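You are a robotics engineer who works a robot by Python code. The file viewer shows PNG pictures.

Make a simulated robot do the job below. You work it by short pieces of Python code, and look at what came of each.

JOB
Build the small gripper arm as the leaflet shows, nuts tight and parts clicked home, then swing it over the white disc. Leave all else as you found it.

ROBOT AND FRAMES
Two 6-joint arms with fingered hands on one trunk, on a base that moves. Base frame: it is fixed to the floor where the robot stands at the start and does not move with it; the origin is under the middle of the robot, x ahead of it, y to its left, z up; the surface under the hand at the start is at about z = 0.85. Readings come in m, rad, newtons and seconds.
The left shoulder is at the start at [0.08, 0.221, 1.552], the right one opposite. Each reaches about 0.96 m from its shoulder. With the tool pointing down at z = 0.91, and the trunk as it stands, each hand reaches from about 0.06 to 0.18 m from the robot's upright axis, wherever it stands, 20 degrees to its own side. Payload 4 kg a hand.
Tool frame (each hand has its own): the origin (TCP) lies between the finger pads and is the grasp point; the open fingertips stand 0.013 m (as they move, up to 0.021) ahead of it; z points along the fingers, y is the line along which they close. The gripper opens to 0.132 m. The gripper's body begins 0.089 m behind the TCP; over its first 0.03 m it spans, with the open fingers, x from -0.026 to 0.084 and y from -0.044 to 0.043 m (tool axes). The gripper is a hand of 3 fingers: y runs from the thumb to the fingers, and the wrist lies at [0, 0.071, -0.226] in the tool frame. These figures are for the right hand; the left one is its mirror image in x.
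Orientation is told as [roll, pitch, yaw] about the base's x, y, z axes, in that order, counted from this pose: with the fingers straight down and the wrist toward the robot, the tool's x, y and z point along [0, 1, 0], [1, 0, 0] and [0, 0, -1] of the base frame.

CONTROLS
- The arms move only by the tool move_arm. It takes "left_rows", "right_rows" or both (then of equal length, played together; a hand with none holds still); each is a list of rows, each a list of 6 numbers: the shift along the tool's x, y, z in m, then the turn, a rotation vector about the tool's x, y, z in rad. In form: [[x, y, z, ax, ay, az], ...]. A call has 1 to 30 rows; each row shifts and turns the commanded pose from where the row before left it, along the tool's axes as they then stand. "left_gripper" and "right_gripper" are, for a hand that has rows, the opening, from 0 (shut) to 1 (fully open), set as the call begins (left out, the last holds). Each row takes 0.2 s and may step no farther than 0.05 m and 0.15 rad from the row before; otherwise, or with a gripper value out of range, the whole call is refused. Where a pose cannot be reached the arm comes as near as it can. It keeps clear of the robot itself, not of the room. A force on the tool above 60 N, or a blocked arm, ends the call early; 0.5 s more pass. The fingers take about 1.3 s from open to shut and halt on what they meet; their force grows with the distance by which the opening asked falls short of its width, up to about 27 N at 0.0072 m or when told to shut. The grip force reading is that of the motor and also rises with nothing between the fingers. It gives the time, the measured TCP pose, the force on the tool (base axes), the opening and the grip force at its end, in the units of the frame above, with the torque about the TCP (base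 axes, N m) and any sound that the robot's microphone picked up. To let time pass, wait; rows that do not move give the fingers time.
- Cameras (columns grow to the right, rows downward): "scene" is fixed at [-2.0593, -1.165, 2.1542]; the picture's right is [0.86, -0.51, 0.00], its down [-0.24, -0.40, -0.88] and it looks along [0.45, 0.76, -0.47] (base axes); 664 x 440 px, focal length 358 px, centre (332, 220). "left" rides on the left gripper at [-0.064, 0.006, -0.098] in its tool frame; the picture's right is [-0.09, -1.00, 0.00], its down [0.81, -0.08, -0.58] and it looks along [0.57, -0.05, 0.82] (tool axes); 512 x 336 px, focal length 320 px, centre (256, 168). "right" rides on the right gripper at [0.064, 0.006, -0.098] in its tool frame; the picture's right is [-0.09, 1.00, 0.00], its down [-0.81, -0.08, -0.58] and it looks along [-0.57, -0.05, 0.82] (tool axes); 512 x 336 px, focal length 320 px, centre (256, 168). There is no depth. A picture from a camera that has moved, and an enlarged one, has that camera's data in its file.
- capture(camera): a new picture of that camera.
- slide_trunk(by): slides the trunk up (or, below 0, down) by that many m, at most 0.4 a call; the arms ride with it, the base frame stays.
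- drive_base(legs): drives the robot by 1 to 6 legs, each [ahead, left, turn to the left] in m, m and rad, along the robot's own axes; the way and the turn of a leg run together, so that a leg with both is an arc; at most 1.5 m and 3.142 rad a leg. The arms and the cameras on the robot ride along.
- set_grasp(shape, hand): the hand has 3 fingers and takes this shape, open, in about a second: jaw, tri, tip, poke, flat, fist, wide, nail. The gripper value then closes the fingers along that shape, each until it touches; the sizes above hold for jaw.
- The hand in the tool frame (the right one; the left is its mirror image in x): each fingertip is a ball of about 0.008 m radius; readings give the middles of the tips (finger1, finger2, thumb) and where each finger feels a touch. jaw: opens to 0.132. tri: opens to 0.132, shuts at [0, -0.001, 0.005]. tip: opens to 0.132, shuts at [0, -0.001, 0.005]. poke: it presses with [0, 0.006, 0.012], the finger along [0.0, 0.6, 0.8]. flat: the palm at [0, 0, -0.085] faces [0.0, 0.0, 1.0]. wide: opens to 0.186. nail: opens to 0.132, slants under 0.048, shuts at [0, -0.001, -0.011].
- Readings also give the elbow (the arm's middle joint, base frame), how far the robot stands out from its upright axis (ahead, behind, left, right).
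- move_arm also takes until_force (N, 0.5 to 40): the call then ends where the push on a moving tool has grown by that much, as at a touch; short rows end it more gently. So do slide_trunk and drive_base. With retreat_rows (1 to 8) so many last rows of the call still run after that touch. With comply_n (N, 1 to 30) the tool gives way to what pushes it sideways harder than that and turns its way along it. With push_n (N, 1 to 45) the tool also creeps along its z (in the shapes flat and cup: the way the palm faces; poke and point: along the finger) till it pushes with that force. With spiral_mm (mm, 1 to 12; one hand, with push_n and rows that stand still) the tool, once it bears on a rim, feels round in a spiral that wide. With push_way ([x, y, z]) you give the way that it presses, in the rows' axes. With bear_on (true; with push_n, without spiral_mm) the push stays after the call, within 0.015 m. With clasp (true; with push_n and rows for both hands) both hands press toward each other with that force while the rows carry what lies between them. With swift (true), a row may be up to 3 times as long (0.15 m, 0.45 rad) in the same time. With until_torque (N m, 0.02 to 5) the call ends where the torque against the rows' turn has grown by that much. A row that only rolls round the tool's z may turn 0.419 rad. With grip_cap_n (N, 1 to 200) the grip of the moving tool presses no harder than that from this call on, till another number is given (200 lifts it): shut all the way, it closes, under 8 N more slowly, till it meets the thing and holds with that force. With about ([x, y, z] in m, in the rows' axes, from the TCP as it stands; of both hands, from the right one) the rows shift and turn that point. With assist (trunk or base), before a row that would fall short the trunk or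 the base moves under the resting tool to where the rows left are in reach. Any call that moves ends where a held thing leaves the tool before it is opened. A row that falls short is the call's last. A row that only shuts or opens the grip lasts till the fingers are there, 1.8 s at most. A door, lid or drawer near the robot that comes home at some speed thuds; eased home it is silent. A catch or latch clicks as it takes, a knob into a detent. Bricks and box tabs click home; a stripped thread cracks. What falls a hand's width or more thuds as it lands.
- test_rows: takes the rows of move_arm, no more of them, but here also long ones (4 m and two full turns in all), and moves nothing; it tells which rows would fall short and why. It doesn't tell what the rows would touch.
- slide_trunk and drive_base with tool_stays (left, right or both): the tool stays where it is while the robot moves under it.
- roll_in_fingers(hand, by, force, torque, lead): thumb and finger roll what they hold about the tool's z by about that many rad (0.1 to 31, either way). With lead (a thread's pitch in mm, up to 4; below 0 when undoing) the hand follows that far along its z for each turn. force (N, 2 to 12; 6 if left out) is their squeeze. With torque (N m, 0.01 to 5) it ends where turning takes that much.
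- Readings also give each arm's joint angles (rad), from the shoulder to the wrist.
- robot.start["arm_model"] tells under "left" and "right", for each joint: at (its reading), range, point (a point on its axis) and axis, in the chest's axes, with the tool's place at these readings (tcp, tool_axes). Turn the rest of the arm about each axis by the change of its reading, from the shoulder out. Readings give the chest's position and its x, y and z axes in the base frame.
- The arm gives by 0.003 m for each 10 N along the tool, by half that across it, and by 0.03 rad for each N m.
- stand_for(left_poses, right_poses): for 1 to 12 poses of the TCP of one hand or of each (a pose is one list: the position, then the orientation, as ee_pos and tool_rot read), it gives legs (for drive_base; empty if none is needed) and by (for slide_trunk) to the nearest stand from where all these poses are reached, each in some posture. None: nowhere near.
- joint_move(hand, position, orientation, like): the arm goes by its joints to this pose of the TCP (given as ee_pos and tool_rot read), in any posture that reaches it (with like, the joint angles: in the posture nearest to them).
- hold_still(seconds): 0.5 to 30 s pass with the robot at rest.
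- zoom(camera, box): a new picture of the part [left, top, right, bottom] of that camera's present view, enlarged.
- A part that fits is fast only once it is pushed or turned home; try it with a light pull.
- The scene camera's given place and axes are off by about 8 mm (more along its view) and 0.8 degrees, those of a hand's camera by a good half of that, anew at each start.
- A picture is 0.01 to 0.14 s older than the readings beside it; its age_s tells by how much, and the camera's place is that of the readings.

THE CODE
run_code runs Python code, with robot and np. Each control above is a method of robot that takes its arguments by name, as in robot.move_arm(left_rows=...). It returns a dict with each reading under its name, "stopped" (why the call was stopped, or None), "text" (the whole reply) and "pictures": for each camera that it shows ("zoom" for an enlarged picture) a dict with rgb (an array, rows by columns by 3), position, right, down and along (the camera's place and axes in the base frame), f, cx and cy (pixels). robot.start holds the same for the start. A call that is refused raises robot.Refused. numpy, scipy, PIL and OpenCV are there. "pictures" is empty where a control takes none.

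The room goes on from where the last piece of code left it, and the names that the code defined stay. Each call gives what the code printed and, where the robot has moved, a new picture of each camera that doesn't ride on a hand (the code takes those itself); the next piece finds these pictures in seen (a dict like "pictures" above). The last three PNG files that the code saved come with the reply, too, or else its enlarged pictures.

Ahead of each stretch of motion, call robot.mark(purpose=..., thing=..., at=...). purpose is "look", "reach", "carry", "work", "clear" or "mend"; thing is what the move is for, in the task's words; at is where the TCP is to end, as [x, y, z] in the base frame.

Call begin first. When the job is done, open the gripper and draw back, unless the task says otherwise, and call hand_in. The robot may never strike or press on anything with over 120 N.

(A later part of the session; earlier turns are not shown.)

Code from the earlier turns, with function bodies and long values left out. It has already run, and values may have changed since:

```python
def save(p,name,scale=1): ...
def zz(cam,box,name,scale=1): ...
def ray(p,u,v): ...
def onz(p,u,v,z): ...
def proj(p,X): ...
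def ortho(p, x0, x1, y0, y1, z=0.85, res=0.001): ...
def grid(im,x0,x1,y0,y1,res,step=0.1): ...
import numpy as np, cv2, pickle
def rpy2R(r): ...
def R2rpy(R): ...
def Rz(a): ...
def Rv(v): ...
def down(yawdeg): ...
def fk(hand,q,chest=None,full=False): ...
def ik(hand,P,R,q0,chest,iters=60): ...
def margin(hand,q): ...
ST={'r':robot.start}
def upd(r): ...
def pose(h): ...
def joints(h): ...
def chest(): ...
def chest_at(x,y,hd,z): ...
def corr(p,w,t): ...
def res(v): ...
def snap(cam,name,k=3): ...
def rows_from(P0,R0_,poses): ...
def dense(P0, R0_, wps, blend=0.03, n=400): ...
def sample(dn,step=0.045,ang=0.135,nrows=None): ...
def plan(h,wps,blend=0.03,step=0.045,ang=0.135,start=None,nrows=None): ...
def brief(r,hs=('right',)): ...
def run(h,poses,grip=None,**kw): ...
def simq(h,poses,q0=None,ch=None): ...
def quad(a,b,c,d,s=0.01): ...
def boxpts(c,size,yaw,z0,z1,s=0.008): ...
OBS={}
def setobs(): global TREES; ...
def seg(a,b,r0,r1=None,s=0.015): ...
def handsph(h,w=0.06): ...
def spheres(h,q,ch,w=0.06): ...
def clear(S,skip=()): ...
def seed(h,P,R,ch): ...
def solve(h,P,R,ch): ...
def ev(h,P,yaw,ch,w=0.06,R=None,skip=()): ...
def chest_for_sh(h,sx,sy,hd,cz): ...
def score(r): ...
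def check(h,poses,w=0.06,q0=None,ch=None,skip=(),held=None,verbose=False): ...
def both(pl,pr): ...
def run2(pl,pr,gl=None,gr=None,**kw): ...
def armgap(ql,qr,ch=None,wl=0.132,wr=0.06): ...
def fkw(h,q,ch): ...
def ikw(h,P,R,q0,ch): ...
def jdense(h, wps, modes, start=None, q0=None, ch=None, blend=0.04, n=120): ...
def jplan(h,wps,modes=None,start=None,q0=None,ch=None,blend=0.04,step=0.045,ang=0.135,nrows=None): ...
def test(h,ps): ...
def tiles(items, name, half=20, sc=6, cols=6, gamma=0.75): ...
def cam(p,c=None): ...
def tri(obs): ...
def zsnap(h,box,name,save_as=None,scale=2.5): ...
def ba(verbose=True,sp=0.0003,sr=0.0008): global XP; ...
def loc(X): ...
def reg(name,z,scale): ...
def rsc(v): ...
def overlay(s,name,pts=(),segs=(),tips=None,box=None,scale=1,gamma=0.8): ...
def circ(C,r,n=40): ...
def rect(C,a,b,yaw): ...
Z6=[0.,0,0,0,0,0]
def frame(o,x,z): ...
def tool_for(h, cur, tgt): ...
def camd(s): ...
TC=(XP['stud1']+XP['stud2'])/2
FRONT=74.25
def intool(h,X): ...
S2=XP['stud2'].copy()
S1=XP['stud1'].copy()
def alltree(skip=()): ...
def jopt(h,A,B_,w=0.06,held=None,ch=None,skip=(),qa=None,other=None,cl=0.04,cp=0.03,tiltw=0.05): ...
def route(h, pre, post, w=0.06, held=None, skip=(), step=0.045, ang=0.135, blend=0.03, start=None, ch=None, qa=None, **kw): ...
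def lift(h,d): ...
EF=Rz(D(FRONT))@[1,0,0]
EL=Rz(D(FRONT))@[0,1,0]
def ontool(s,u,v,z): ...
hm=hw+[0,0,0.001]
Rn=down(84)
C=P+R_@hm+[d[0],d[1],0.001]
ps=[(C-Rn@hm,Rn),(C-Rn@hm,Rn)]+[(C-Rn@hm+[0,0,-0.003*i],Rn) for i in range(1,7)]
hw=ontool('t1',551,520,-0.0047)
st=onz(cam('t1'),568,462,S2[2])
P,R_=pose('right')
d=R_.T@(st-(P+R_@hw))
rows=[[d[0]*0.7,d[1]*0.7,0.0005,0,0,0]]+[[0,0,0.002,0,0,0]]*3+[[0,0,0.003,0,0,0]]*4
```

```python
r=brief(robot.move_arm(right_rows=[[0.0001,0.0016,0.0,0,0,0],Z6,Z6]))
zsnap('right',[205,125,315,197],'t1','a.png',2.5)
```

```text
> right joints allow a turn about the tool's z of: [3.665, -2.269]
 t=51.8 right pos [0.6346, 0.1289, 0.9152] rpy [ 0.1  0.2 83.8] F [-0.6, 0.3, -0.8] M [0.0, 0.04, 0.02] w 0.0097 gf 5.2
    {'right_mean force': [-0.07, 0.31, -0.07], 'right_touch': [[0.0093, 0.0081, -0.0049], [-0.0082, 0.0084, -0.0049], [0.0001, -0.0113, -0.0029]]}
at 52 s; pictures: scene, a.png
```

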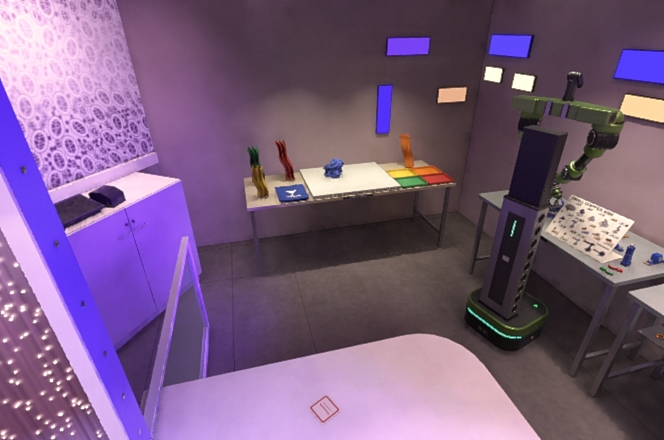

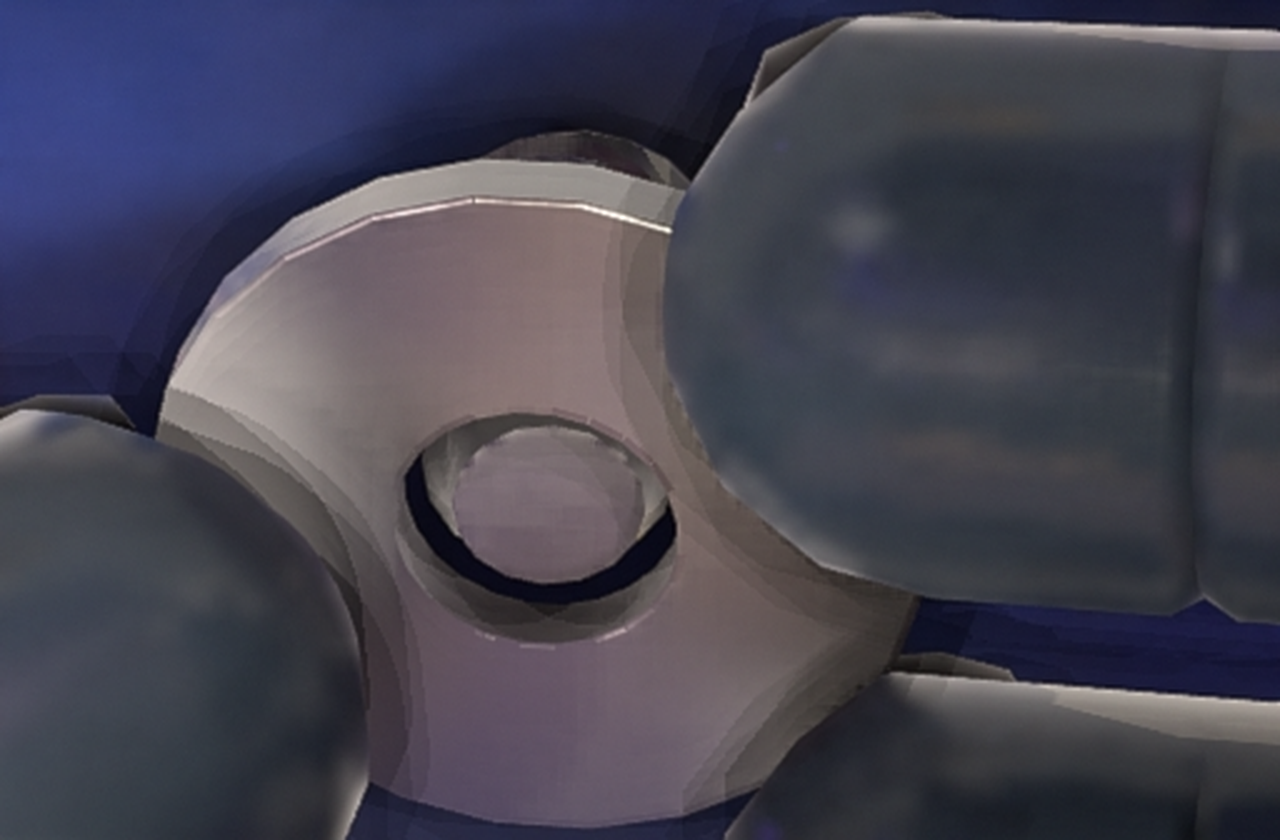

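```python
rows=[[0,0.0005,0.002,0,0,0]]+[[0,0,0.003,0,0,0]]*5
r=brief(robot.move_arm(right_rows=rows,until_force=3))
zsnap('right',[150,60,370,205],'t1','a.png',2.5)
```

```text
STOPPED: stopped in row 6 (right hand): the force on the tool changed by as much as was asked; the commanded pose now lies on the row's line, as far along as the tool got
  > right joints allow a turn about the tool's z of: [0.175, -2.269]
  > stopped in row 6 (right hand): the force on the tool changed by as much as was asked; the commanded pose now lies on the row's line, as far along as the tool got
 t=53.8 right pos [0.6368, 0.13, 0.8996] rpy [ 0.1  0.2 83.8] F [-1.7, -0.3, 1.3] M [-0.03, 0.03, 0.0] w 0.0098 gf 5.1
    {'right_touch': [[0.0084, 0.0083, -0.0057], [-0.0076, 0.0079, -0.0051], [0.0001, -0.0123, -0.0026]]}
at 54 s; pictures: scene, a.png
```

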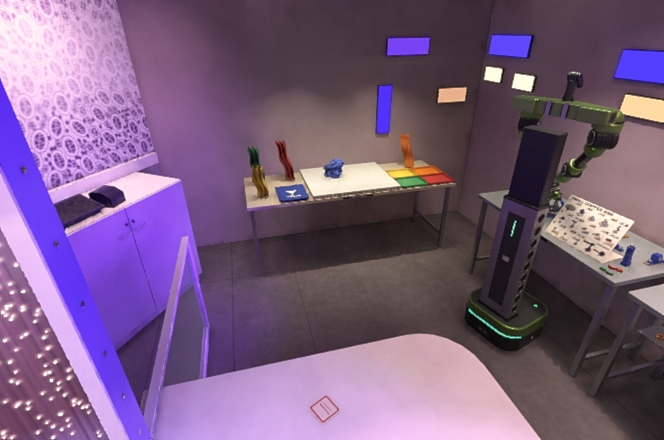

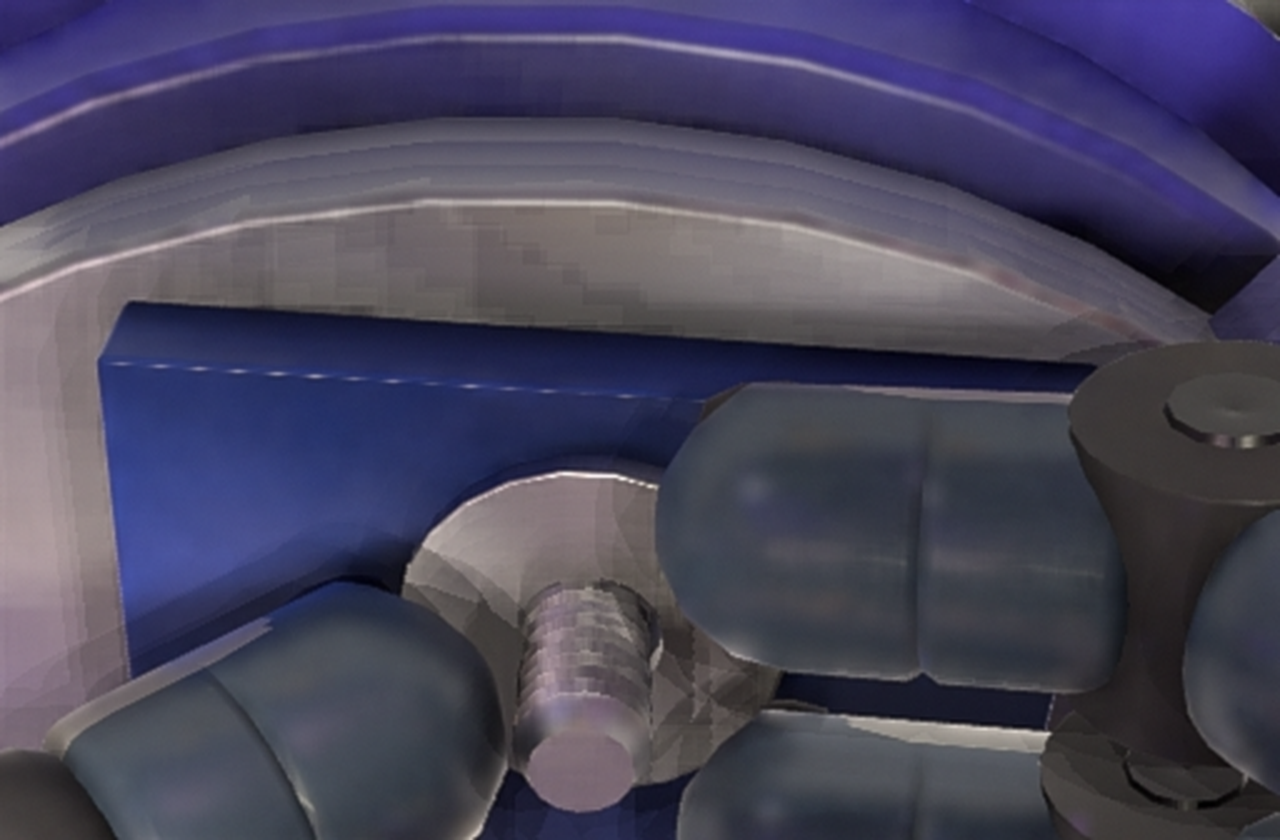

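```python
robot.mark(purpose='clear',thing='washer',at=list(pose('right')[0]+[0,0,0.035]))
r=brief(robot.move_arm(right_rows=[[0,0,-0.001,0,0,0],Z6,Z6],right_gripper=0.026/0.132))
zsnap('right',[150,60,370,205],'t1','a.png',2.5)
p=cam('R10'); 
def ontoolx(s,u,v,x):
    p=cam(s); o,d=ray(p,u,v); R=p['R']; o=R.T@(o-p['P']); d=R.T@d
    return o+d*(x-o[0])/d[0]
print('finger DIP',ontoolx('R10',1240,398,0.0205),'thumb DIP',ontoolx('R10',345,680,0.0))
OBS['tray']=boxpts((0.765,-0.267),(0.15,0.08),73.5,0.85,0.857)
OBS['ridges']=np.vstack([boxpts((0.7575,-0.2286),(0.03,0.007),-17.5,0.857,0.8643,0.003),boxpts((0.7373,-0.296),(0.03,0.007),-17.5,0.857,0.8643,0.003)])
OBS['nut1']=boxpts(XP['nut1'],(0.027,0.027),0,0.857,0.873); OBS['nut2']=boxpts(XP['nut2'],(0.027,0.027),0,0.857,0.873); setobs()
for yw in [-100,-90,-80,-70,-60,-50,50,60,74]:
    r=ev('right',(0.7455,-0.2625,0.853),yw,chest(),0.03,skip=('tray','ridges','nut1','nut2'))
    print(yw,None if r is None else (round(r[0],2),r[1],np.round(r[2],2)))
```

```text
> right joints allow a turn about the tool's z of: [0.349, -2.269]
 t=55.4 right pos [0.6351, 0.1296, 0.9011] rpy [ 0.1  0.1 83.8] F [0.5, 0.2, 0.9] M [-0.02, 0.0, 0.0] w 0.0259 gf 0.1
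    {'right_mean force': [-0.28, 0.08, -0.33]}
finger DIP [ 0.0205  0.0449 -0.0235] thumb DIP [ 0.     -0.0399 -0.0291]
-100 (np.float64(0.69), (np.float64(0.024187256186813368), 'leaflet'), array([ 0.28,  0.42,  0.  ,  0.73,  0.72, -1.32,  1.22]))
-90 (np.float64(0.6), (np.float64(0.041403477209037885), 'leaflet'), array([ 0.27,  0.48,  0.  ,  0.63,  0.68, -1.38,  1.07]))
-80 (np.float64(0.47), (np.float64(0.041030326529349626), 'smotor'), array([ 0.26,  0.55,  0.  ,  0.5 ,  0.63, -1.43,  0.92]))
-70 (np.float64(0.18), (np.float64(0.042945403085380696), 'smotor'), array([ 0.25,  0.7 ,  0.  ,  0.21,  0.57, -1.39,  0.73]))
-60 None
-50 None
50 None
60 (np.float64(0.38), (np.float64(0.05668482951025178), 'palm'), array([ 0.  ,  0.6 ,  0.  ,  0.41, -0.6 , -1.44, -0.84]))
74 (np.float64(0.58), (np.float64(0.04021845243488883), 'leaflet'), array([-0.01,  0.49,  0.  ,  0.62, -0.67, -1.39, -1.06]))
at 55 s; pictures: scene, a.png
```

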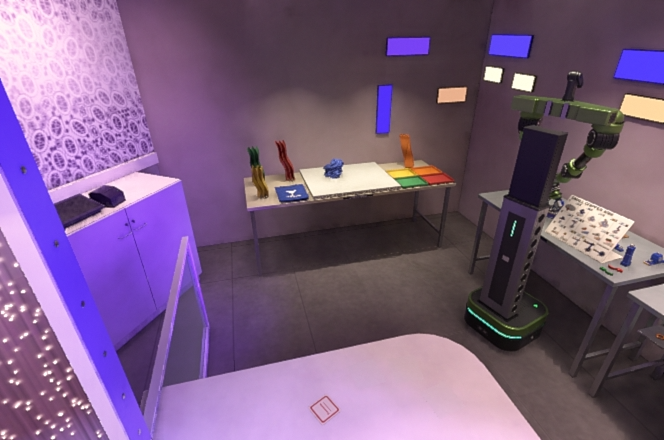

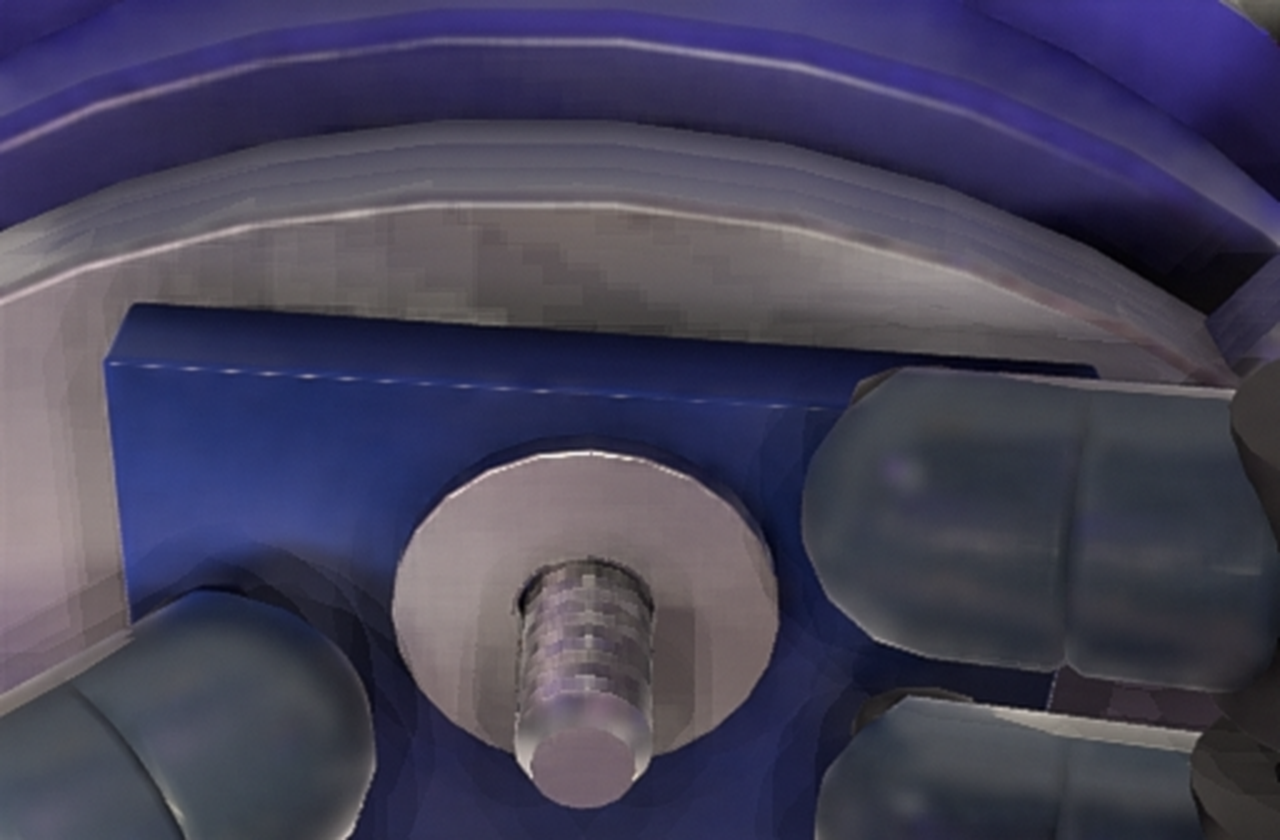

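```python
def nailsph(w=0.026):
    A=np.array; hw=w/2+0.008; S=[]
    for x in(0.012,-0.012): S+=[seg(A([x,hw,-0.009]),A([x,hw+0.018,-0.0235]),0.009,0.011,0.006),seg(A([x,hw+0.018,-0.0235]),A([x,0.5*hw+0.035,-0.055]),0.011,0.012,0.008),seg(A([x,0.5*hw+0.035,-0.055]),A([x,0.03,-0.1]),0.012,0.012,0.008)]
    S+=[seg(A([0,-hw,-0.010]),A([0,-hw-0.013,-0.029]),0.009,0.011,0.006),seg(A([0,-hw-0.013,-0.029]),A([0,-0.5*hw-0.033,-0.06]),0.011,0.012,0.008),seg(A([0,-0.5*hw-0.033,-0.06]),A([0,-0.03,-0.1]),0.012,0.012,0.008)]
    return np.vstack(S)
_handsph=handsph
def handsph(h,w=0.06):
    S=_handsph(h,w)
    if ST['r'][h+'_shape']=='nail' and w<0.05:
        S=np.vstack([S[S[:,2]<-0.0995],nailsph(w)])
    return S
OBS['tt']=np.vstack([boxpts(TC,(0.15,0.15),74,0.85,0.894),boxpts(TC,(0.06,0.152),FRONT,0.894,0.902),boxpts(TC-0.056*EF,(0.044,0.044),FRONT,0.894,0.902),boxpts(TC-0.056*EF,(0.016,0.016),FRONT,0.9,0.92),boxpts(S1,(0.007,0.007),0,0.897,0.918),boxpts(S2,(0.007,0.007),0,0.897,0.918)]); setobs()
HW=np.array([0.7455,-0.2625,0.885]); P,R_=pose('right')
ps=route('right',[lift('right',0.032),(P+[0,0,0.04]+0.012*EL-0.035*EF,down(86))],[(HW+[0,0,0.02],down(68)),(HW,down(68))],w=0.026,blend=0.012)
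check('right',ps,0.026,verbose=True); test('right',ps)
```

```text
0 [0.6345 0.1287 0.9264] [-0.81  0.55  0.    0.75 -0.42 -1.87 -0.65] m0.14 c0.016 tt e0.0000
1 [0.615  0.0985 0.9413] [-0.81  0.37  0.    1.09 -0.47 -1.97 -0.78] m0.04 c0.025 tt e0.0000
2 [0.6168 0.0878 0.9455] [-0.8   0.29  0.    1.23 -0.51 -1.91 -0.9 ] m0.09 c0.031 shoulder e0.0000
3 [0.6218 0.0707 0.9571] [-0.77  0.2   0.    1.38 -0.56 -1.85 -1.03] m0.15 c0.027 shoulder e0.0000
4 [0.6342 0.0398 0.9782] [-0.71  0.13  0.    1.53 -0.62 -1.81 -1.2 ] m0.20 c0.039 leaflet e0.0000
5 [0.6526 0.0058 0.9955] [-0.63  0.12  0.    1.6  -0.65 -1.8  -1.32] m0.21 c0.042 leaflet e0.0000
6 [ 0.675  -0.0287  1.0052] [-0.54  0.15  0.    1.59 -0.66 -1.81 -1.39] m0.20 c0.041 leaflet e0.0000
7 [ 0.6988 -0.0636  1.0082] [-0.44  0.2   0.    1.53 -0.66 -1.84 -1.42] m0.17 c0.038 leaflet e0.0000
8 [ 0.7211 -0.0996  1.0056] [-0.34  0.27  0.    1.43 -0.65 -1.86 -1.41] m0.15 c0.036 leaflet e0.0000
9 [ 0.7394 -0.1369  0.9978] [-0.25  0.33  0.    1.32 -0.64 -1.86 -1.38] m0.15 c0.042 leaflet e0.0000
10 [ 0.7516 -0.1749  0.9836] [-0.17  0.38  0.    1.2  -0.63 -1.84 -1.32] m0.17 c0.050 leaflet e0.0000
11 [ 0.7563 -0.2109  0.9621] [-0.1   0.41  0.    1.09 -0.63 -1.79 -1.26] m0.22 c0.053 leaflet e0.0000
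12 [ 0.7532 -0.2418  0.9334] [-0.04  0.42  0.    0.99 -0.63 -1.71 -1.18] m0.29 c0.048 leaflet e0.0000
13 [ 0.7463 -0.2608  0.9039] [-0.01  0.41  0.    0.91 -0.64 -1.62 -1.12] m0.38 c0.034 nut1 e0.0000
14 [ 0.7455 -0.2625  0.885 ] [-0.    0.44  0.    0.81 -0.64 -1.56 -1.07] m0.45 c0.017 nut1 e0.0000
right: 15 rows, ikerr 0.0000, margin 0.04 @1, clear 0.016 tt @0, dq 0.33
  test: every row is in reach
at 55 s; pictures: scene
```

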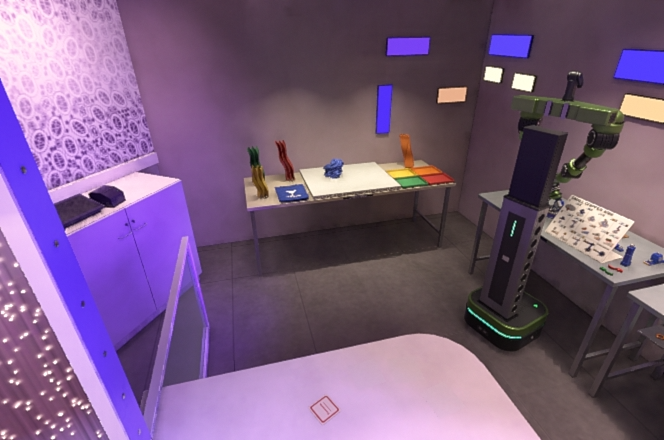

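```python
def uprows(h,d,n):
    P,R=pose(h); w=np.arange(1,n+1)+1.0; w=np.cumsum(w)/w.sum()
    return [(P+[0,0,d*t],R) for t in w]
up=uprows('right',0.032,2)
ps=up+route('right',[(P+[0,0,0.04]+0.012*EL-0.035*EF,down(87))],[(HW+[0,0,0.02],down(68)),(HW,down(68))],w=0.026,blend=0.015,start=up[-1])
check('right',ps,0.026); test('right',ps)
robot.mark(purpose='reach',thing='flat washer on the tray',at=[0.7455,-0.2625,0.856])
run('right',ps)
zsnap('right',[130,50,390,220],'t1','a.png',2.5)
```

```text
right: 16 rows, ikerr 0.0000, margin 0.05 @2, clear 0.009 tt @0, dq 0.21
  test: every row is in reach
  > right joints allow a turn about the tool's z of: [0.698, -1.745]
 t=59.9 right pos [0.7487, -0.262, 0.885] rpy [ 0.   0.  68.2] F [-0.2, 0.3, -0.5] M [0.03, -0.02, 0.0] w 0.026 gf 0.1
at 60 s; pictures: scene, a.png
```

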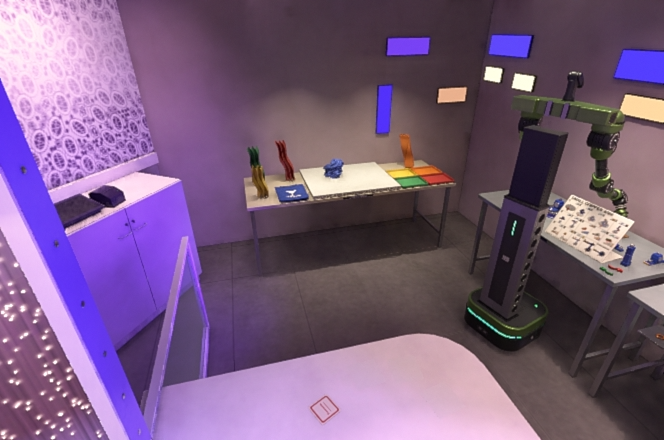

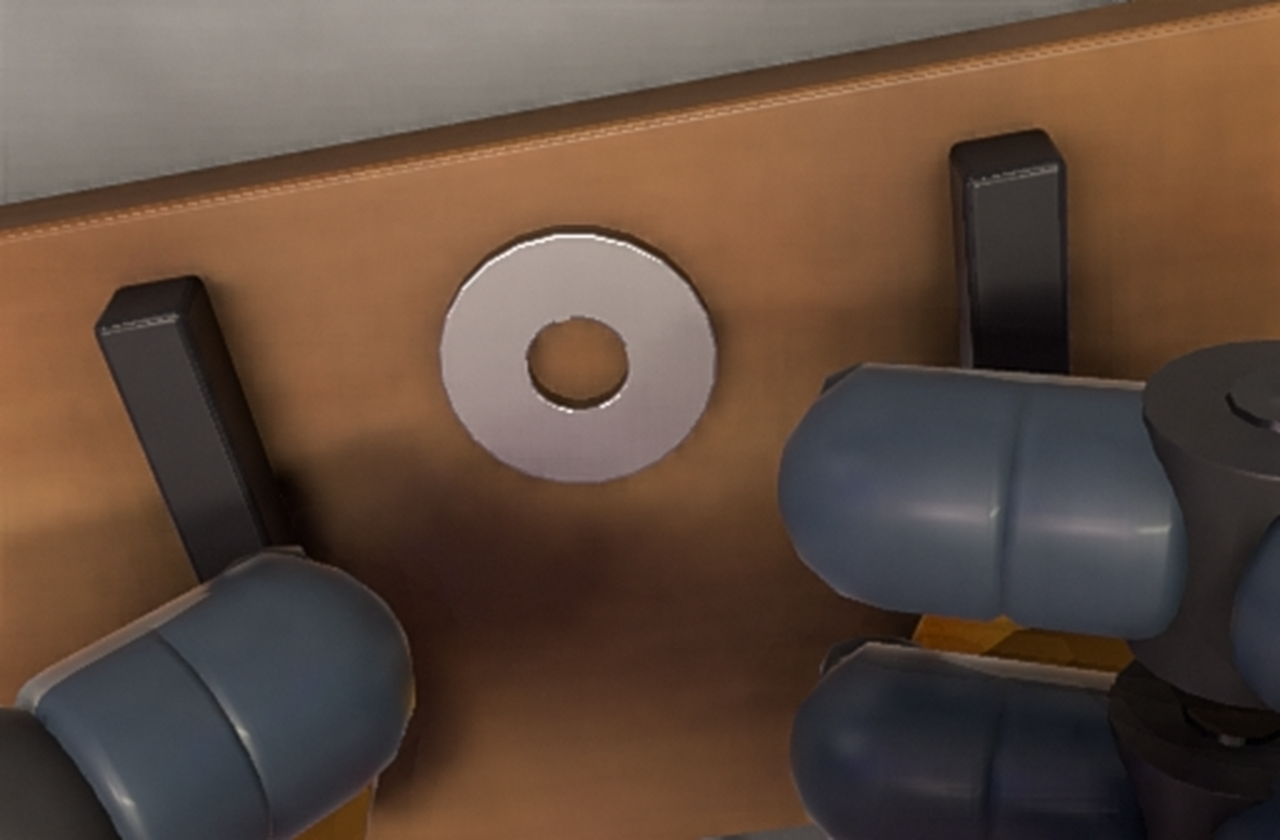

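```python
W=onz(cam('t1'),578,364,0.8587); P,R_=pose('right'); print(W,intool('right',W))
T=W+R_[:,1]*0.0; T[2]=0.852
ps=plan('right',[(np.array([T[0],T[1],0.868]),R_),(T,R_)],step=0.005,blend=0.004)
check('right',ps,0.021,skip=('tray',)); test('right',ps)
r=run('right',ps,grip=0.021/0.132,until_force=3.5)
zsnap('right',[150,100,370,245],'t1','a.png',2.5)
```

```text
[ 0.744  -0.2626  0.8587] [ 0.0041 -0.0024  0.0263]
right: 8 rows, ikerr 0.0000, margin 0.46 @0, clear -0.004 ridges @7, dq 0.04
  test: every row is in reach
STOPPED: stopped in row 8 (right hand): the force on the tool changed by as much as was asked; the commanded pose now lies on the row's line, as far along as the tool got
  > right joints allow a turn about the tool's z of: [0.349, -1.745]
  > stopped in row 8 (right hand): the force on the tool changed by as much as was asked; the commanded pose now lies on the row's line, as far along as the tool got
 t=62.0 right pos [0.7451, -0.2607, 0.8598] rpy [ 0.1 -0.1 68.2] F [-0.5, -0.2, 0.5] M [0.05, 0.02, 0.01] w 0.0209 gf 0.0
    {'right_touch': [[0.0125, 0.0311, -0.0057], None, None]}
at 62 s; pictures: scene, a.png
```

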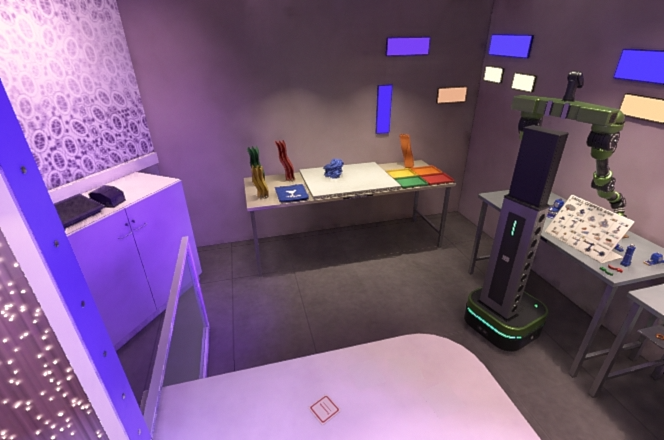

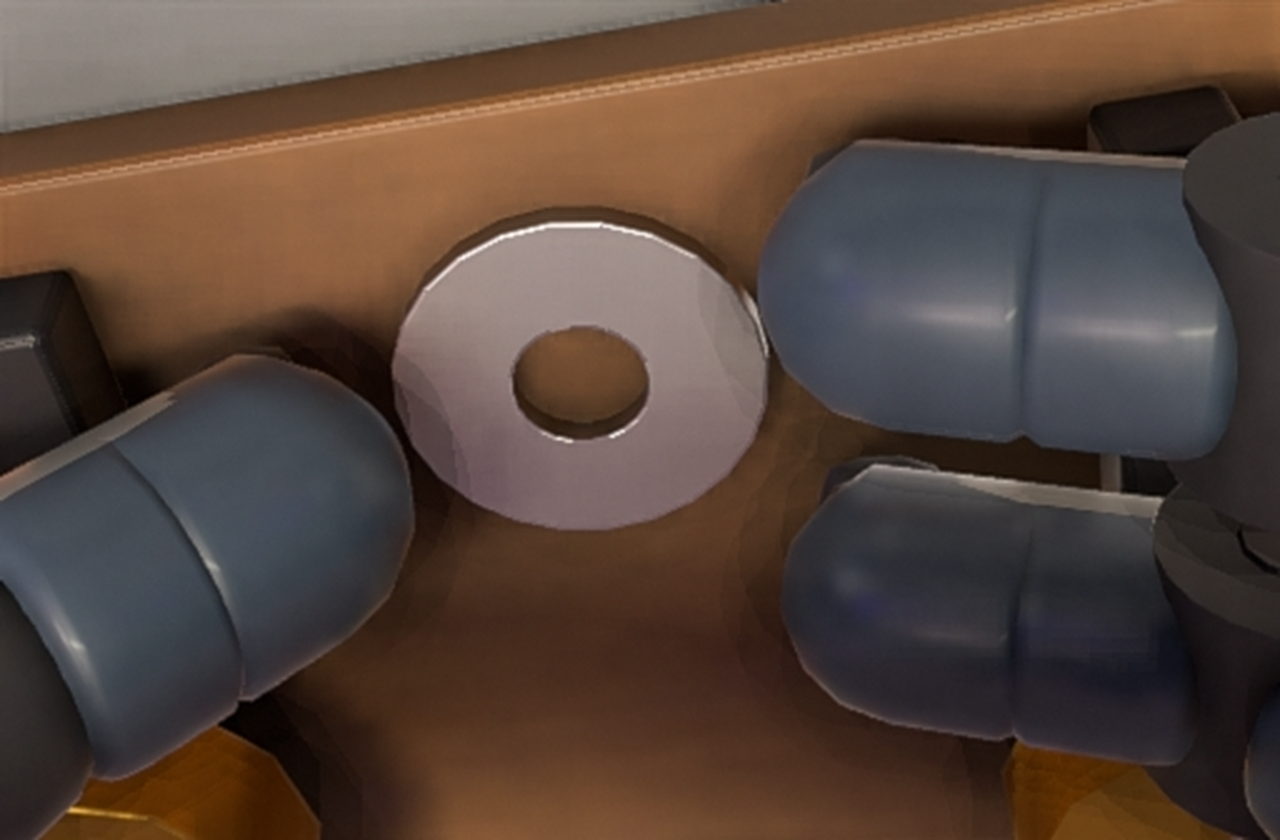

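```python
W=onz(cam('t1'),581,383,0.8590); d=intool('right',W); print(d)
r=brief(robot.move_arm(right_rows=[[d[0],d[1]-0.0018,-0.0005,0,0,0],Z6,Z6],right_gripper=0.016/0.132))
zsnap('right',[150,100,370,245],'t1','a.png',2.5); print(r['right_fingertips'])
```

```text
[-0.0011 -0.0022  0.0008]
  > right joints allow a turn about the tool's z of: [0.349, -1.745]
 t=63.0 right pos [0.7429, -0.2652, 0.8592] rpy [ 0.   0.  68.2] F [-0.3, -0.6, -0.1] M [-0.02, 0.01, 0.0] w 0.0163 gf 0.0
    {'right_mean force': [0.04, -0.1, -0.34]}
[[0.0124, 0.0166, -0.0112], [-0.0123, 0.0152, -0.0098], [-0.0003, -0.017, -0.0114]]
at 63 s; pictures: scene, a.png
```

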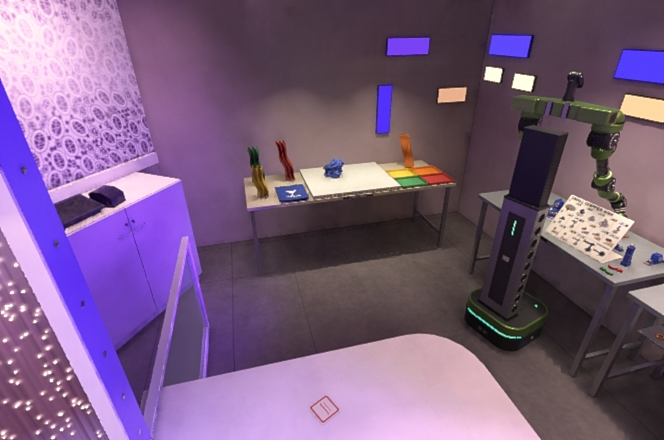

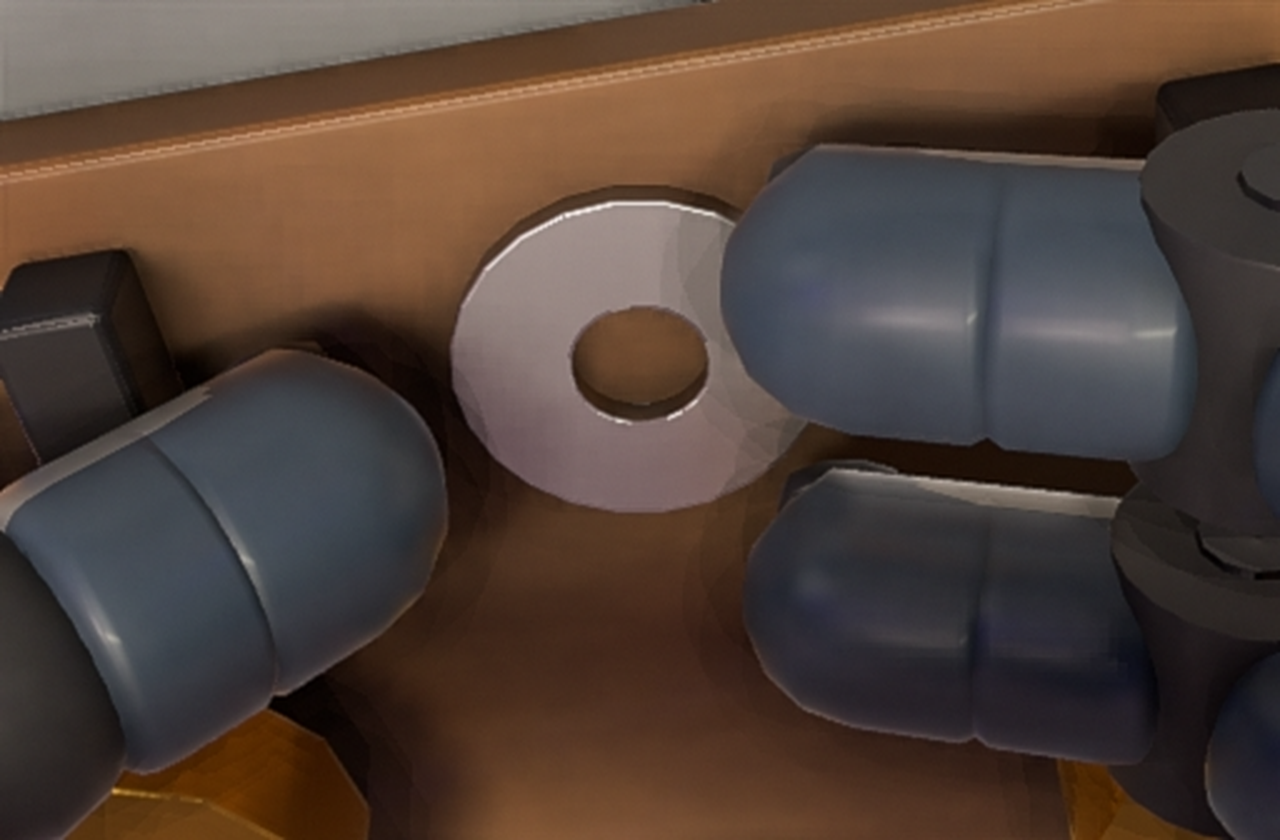

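```python
W=onz(cam('t1'),640,364,0.8590); print(intool('right',W))
r=brief(robot.move_arm(right_rows=[Z6]*6,push_n=3))
zsnap('right',[150,100,370,245],'t1','a.png',2.5); print(r['right_fingertips'])
```

```text
[-0.0019  0.0037  0.0002]
  > right joints allow a turn about the tool's z of: [0.175, -1.745]
 t=64.9 right pos [0.7453, -0.2656, 0.8573] rpy [-0.1 -0.2 68.4] F [0.4, 0.2, 2.9] M [0.09, -0.03, 0.03] w 0.0158 gf 0.1
    {'right_mean force': [-0.33, 0.53, 2.19], 'right_touch': [[0.0116, 0.034, -0.008], [-0.0117, 0.037, -0.0077], [-0.0004, -0.0274, -0.0081]]}
[[0.0121, 0.0166, -0.0108], [-0.0118, 0.0164, -0.0113], [-0.0003, -0.017, -0.0114]]
at 65 s; pictures: scene, a.png
```

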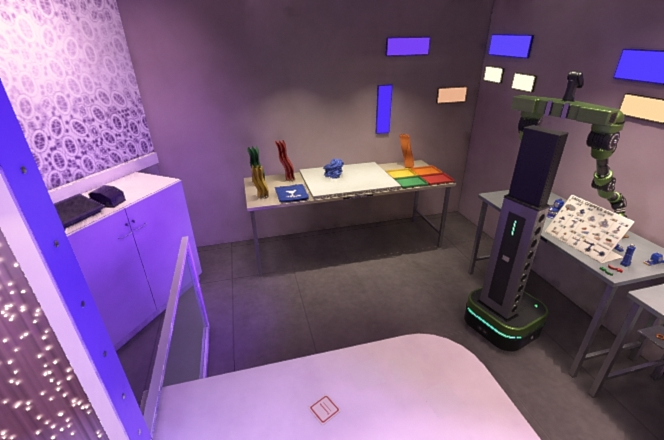

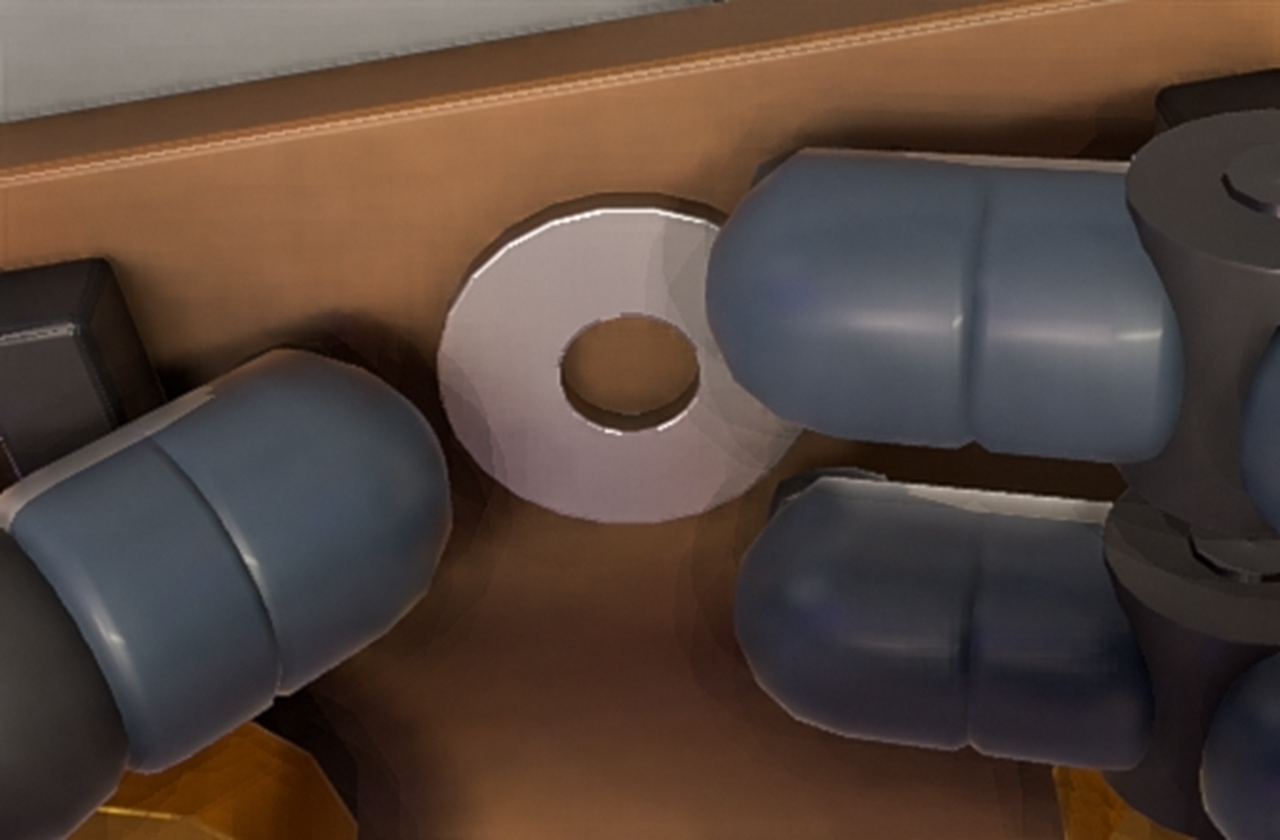

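```python
r=brief(robot.move_arm(right_rows=[Z6]*4,push_n=4,right_gripper=0.0,grip_cap_n=5))
zsnap('right',[150,100,370,245],'t1','a.png',2.5); print(r['right_fingertips'])
```

```text
> right joints allow a turn about the tool's z of: [0.175, -1.745]
 t=67.4 right pos [0.7443, -0.2665, 0.8554] rpy [ 0.   0.  68.2] F [-0.8, -0.8, 2.7] M [0.0, 0.0, 0.01] w 0.0 gf 5.0
    {'right_mean force': [-0.71, -0.48, 3.26], 'right_touch': [[0.0101, 0.0031, -0.0064], None, None]}
[[0.0125, 0.0054, -0.0122], [-0.0112, 0.0056, -0.0121], [-0.0004, -0.0055, -0.0133]]
at 67 s; pictures: scene, a.png
```

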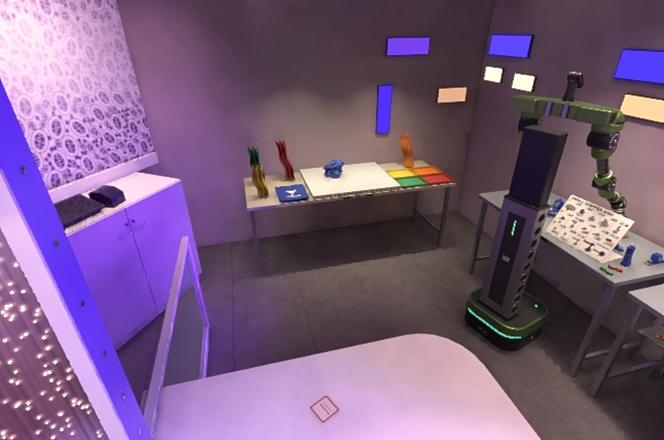

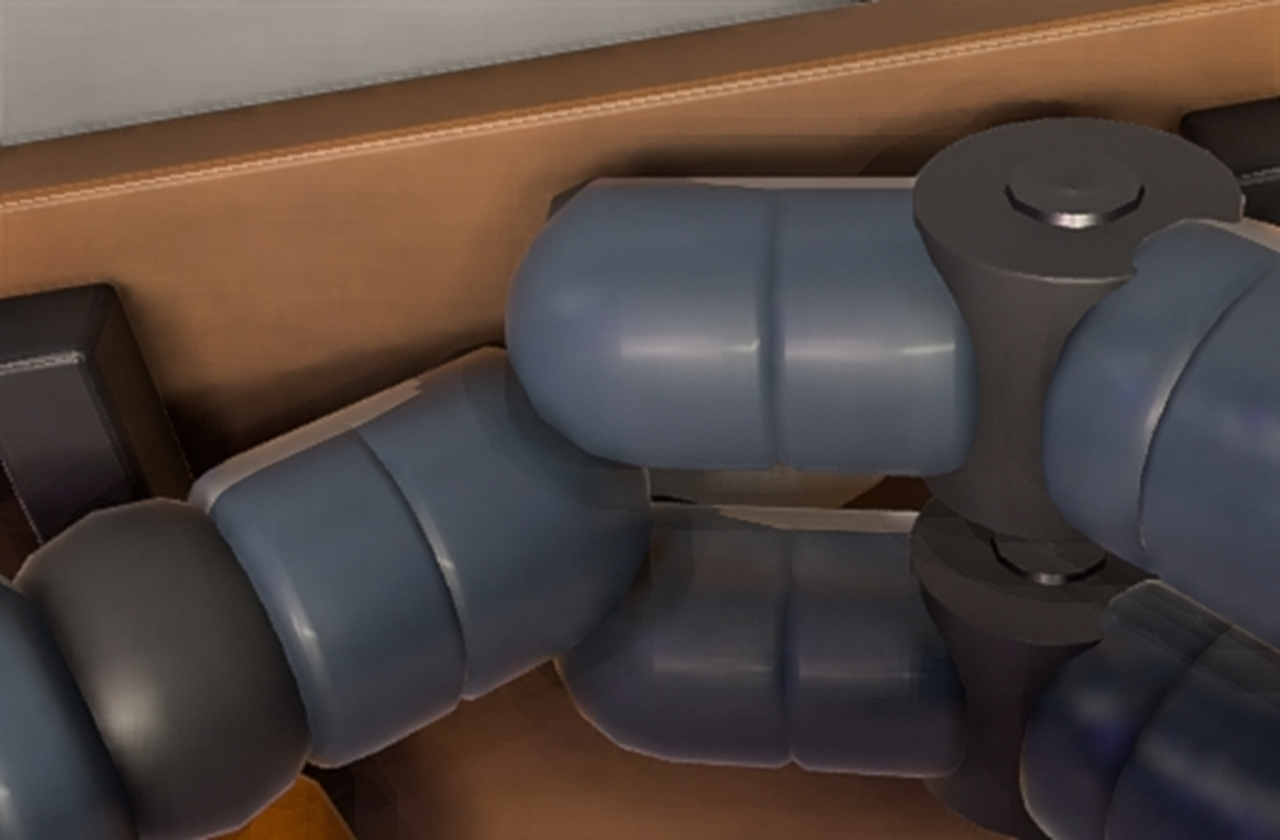

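```python
robot.mark(purpose='mend',thing='flat washer: grip again along the ridges',at=[0.746,-0.26,0.856])
brief(robot.move_arm(right_rows=[[0,0,-0.006,0,0,0]]))
r=brief(robot.move_arm(right_rows=[[0,0,-0.012,0,0,0],[0,0,-0.014,0,0,0]],right_gripper=0.026/0.132))
zsnap('right',[130,50,390,220],'t1','a.png',2.5)
print(r['chest position'])
for cz in [1.58,1.56,1.545,1.53]:
  ch=(np.array([*chest()[0][:2],cz]),chest()[1])
  for z in [0.855,0.89]:
    s=''
    for yw in [68,40,20,0,-25,-60]:
        r=ev('right',(0.746,-0.26,z),yw,ch,0.026,skip=('tray','ridges','nut1','nut2'))
        s+='  %d:'%yw+('--' if r is None else 'q4 %.2f m6 %.2f c%.3f'%(r[2][3],2.007+r[2][5],r[1][0]))
    print(cz,z,s)
```

```text
> right joints allow a turn about the tool's z of: [0.349, -1.745]
 t=68.1 right pos [0.7448, -0.2672, 0.86] rpy [ 0.   0.  68.2] F [0.4, -0.5, 0.1] M [0.02, 0.02, -0.01] w 0.0 gf 4.7
  > right joints allow a turn about the tool's z of: [1.047, -1.745]
 t=69.0 right pos [0.7446, -0.2651, 0.8864] rpy [ 0.   0.  68.2] F [0.2, -0.9, 0.2] M [-0.02, -0.02, -0.02] w 0.0257 gf 0.1
[0.19, 0.0206, 1.5817]
1.58 0.855   68:q4 0.61 m6 0.55 c0.046  40:--  20:--  0:--  -25:--  -60:--
1.58 0.89   68:q4 0.87 m6 0.42 c0.035  40:q4 0.65 m6 0.27 c0.050  20:q4 0.50 m6 0.23 c0.046  0:q4 0.38 m6 0.24 c0.048  -25:q4 0.43 m6 0.23 c0.047  -60:q4 0.70 m6 0.29 c0.063
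1.56 0.855   68:q4 0.77 m6 0.47 c0.022  40:q4 0.50 m6 0.35 c0.045  20:--  0:--  -25:--  -60:q4 0.56 m6 0.36 c0.049
1.56 0.89   68:q4 0.97 m6 0.35 c0.016  40:q4 0.79 m6 0.18 c0.049  20:q4 0.68 m6 0.11 c0.046  0:q4 0.62 m6 0.09 c0.048  -25:q4 0.65 m6 0.10 c0.047  -60:q4 0.83 m6 0.21 c0.045
1.545 0.855   68:q4 0.87 m6 0.42 c0.007  40:q4 0.65 m6 0.27 c0.045  20:q4 0.50 m6 0.23 c0.038  0:q4 0.38 m6 0.24 c0.040  -25:q4 0.43 m6 0.23 c0.040  -60:q4 0.70 m6 0.29 c0.040
1.545 0.89   68:q4 1.04 m6 0.31 c0.004  40:q4 0.88 m6 0.12 c0.033  20:q4 0.78 m6 0.05 c0.046  0:q4 0.73 m6 0.02 c0.048  -25:q4 0.75 m6 0.03 c0.047  -60:q4 0.91 m6 0.15 c0.029
1.53 0.855   68:q4 0.95 m6 0.37 c-0.009  40:q4 0.76 m6 0.20 c0.027  20:q4 0.65 m6 0.14 c0.038  0:q4 0.58 m6 0.12 c0.040  -25:q4 0.61 m6 0.13 c0.040  -60:q4 0.80 m6 0.23 c0.022
1.53 0.89   68:q4 1.11 m6 0.27 c-0.009  40:q4 0.95 m6 0.07 c0.018  20:--  0:--  -25:--  -60:q4 0.98 m6 0.11 c0.014
at 69 s; pictures: scene, a.png
```

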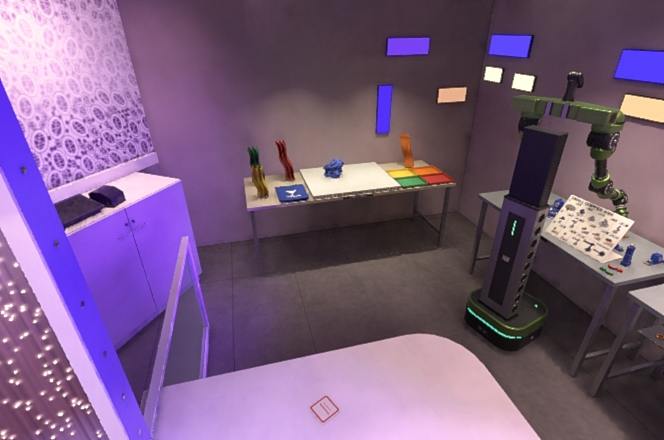

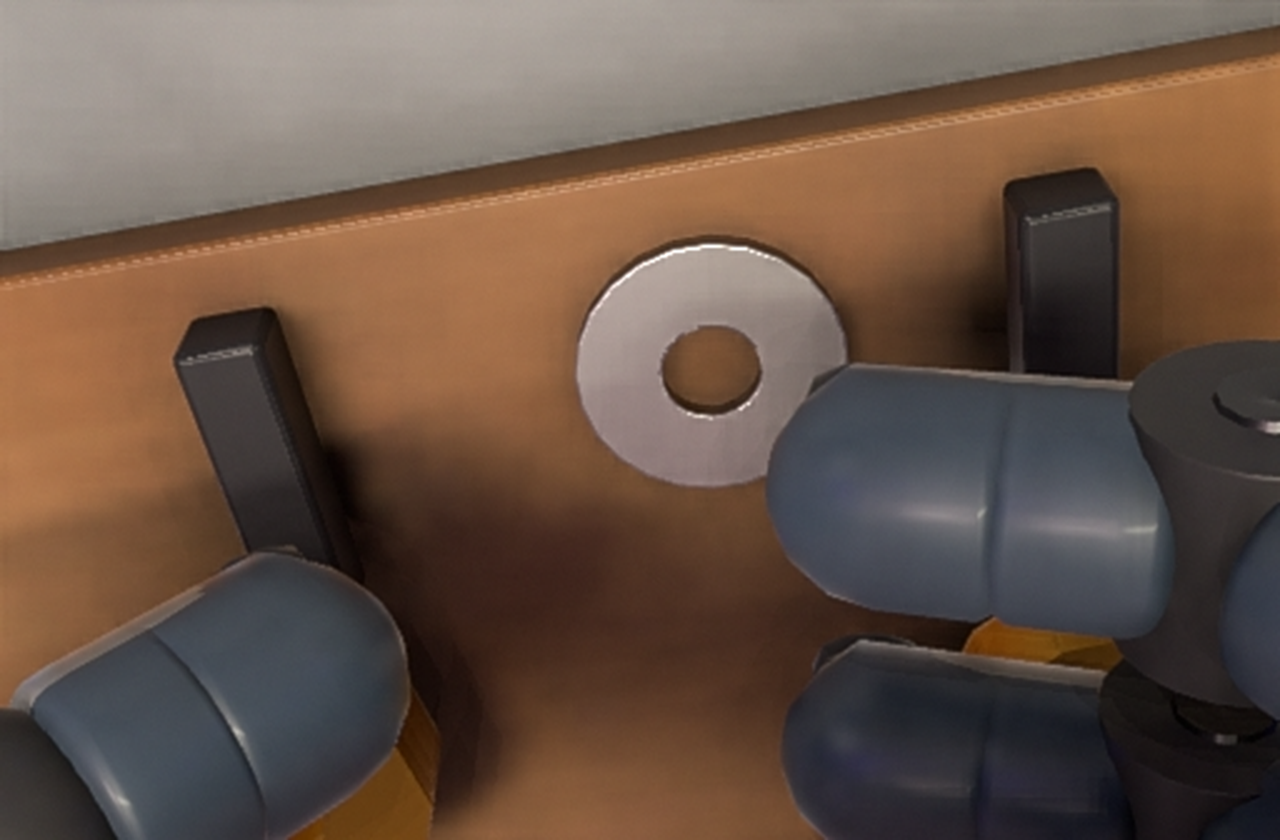

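```python
W2=onz(cam('t1'),711,371,0.859); print(W2)
def cyl(c,r,z0,z1):
    return np.array([[c[0]+rr*np.cos(a),c[1]+rr*np.sin(a),z] for a in np.linspace(0,6.28,36) for rr,z in [(r,z) for z in np.linspace(z0,z1,6)]+[(r*0.6,z1),(r*0.3,z1)]])
OBS['nut1']=cyl(XP['nut1'],0.015,0.857,0.8735); OBS['nut2']=cyl(XP['nut2'],0.015,0.857,0.8735); setobs()
for yw in [-20,-25,-30,-35,-40,-45,-50]:
    S=nailsph(0.022); S[:,:3]=S[:,:3]@down(yw).T+[W2[0],W2[1],0.855]
    print(yw,{k:round(float((TREES[k].query(S[:,:3])[0]-S[:,3]).min()),4) for k in ['ridges','nut1','nut2']})
```

```text
[ 0.7476 -0.2569  0.859 ]
-20 {'ridges': 0.0067, 'nut1': -0.0029, 'nut2': 0.0084}
-25 {'ridges': 0.0086, 'nut1': -0.0002, 'nut2': 0.0056}
-30 {'ridges': 0.0105, 'nut1': 0.0026, 'nut2': 0.0026}
-35 {'ridges': 0.0093, 'nut1': 0.0054, 'nut2': -0.0001}
-40 {'ridges': 0.0072, 'nut1': 0.008, 'nut2': -0.0022}
-45 {'ridges': 0.0053, 'nut1': 0.0102, 'nut2': -0.0039}
-50 {'ridges': 0.0037, 'nut1': 0.012, 'nut2': -0.0048}
at 69 s; pictures: none, as the robot has not moved
```

```python
T=np.array([W2[0],W2[1],0.903])
P,R_=pose('right')
ps=plan('right',[(np.array([T[0],T[1],0.90]),down(45)),(T,down(-30))],blend=0.01)
check('right',ps,0.026); test('right',ps)
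run('right',ps,grip=0.022/0.132)
r=brief(robot.slide_trunk(by=-0.035),('right','left')); print(r['chest position'],r['right_joint angles'])
zsnap('right',[130,70,390,240],'t1','a.png',2.5)
```

```text
right: 14 rows, ikerr 0.0000, margin 0.16 @11, clear 0.020 nut1 @0, dq 0.11
  test: every row is in reach
  > right joints allow a turn about the tool's z of: [2.618, -3.316]
 t=73.0 right pos [0.7465, -0.2575, 0.9021] rpy [  0.1   0.1 -30.1] F [-0.2, 0.0, 0.3] M [-0.02, 0.0, 0.0] w 0.0226 gf 0.1
 t=74.2 right pos [0.7445, -0.2562, 0.869] rpy [  0.1   0.1 -30.1] F [-0.2, 0.0, 0.0] M [-0.01, 0.02, -0.02] w 0.0226 gf 0.0
 t=74.2 left pos [0.7851, 0.3396, 1.0458] rpy [  0.1  -0.1 149.9] F [-0.5, -0.2, 0.4] M [0.03, -0.01, 0.0] w 0.132 gf 0.1
[0.19, 0.0189, 1.5478] [0.173, 0.595, 0.0, 0.595, 0.237, -1.848, 0.342]
at 74 s; pictures: scene, a.png
```

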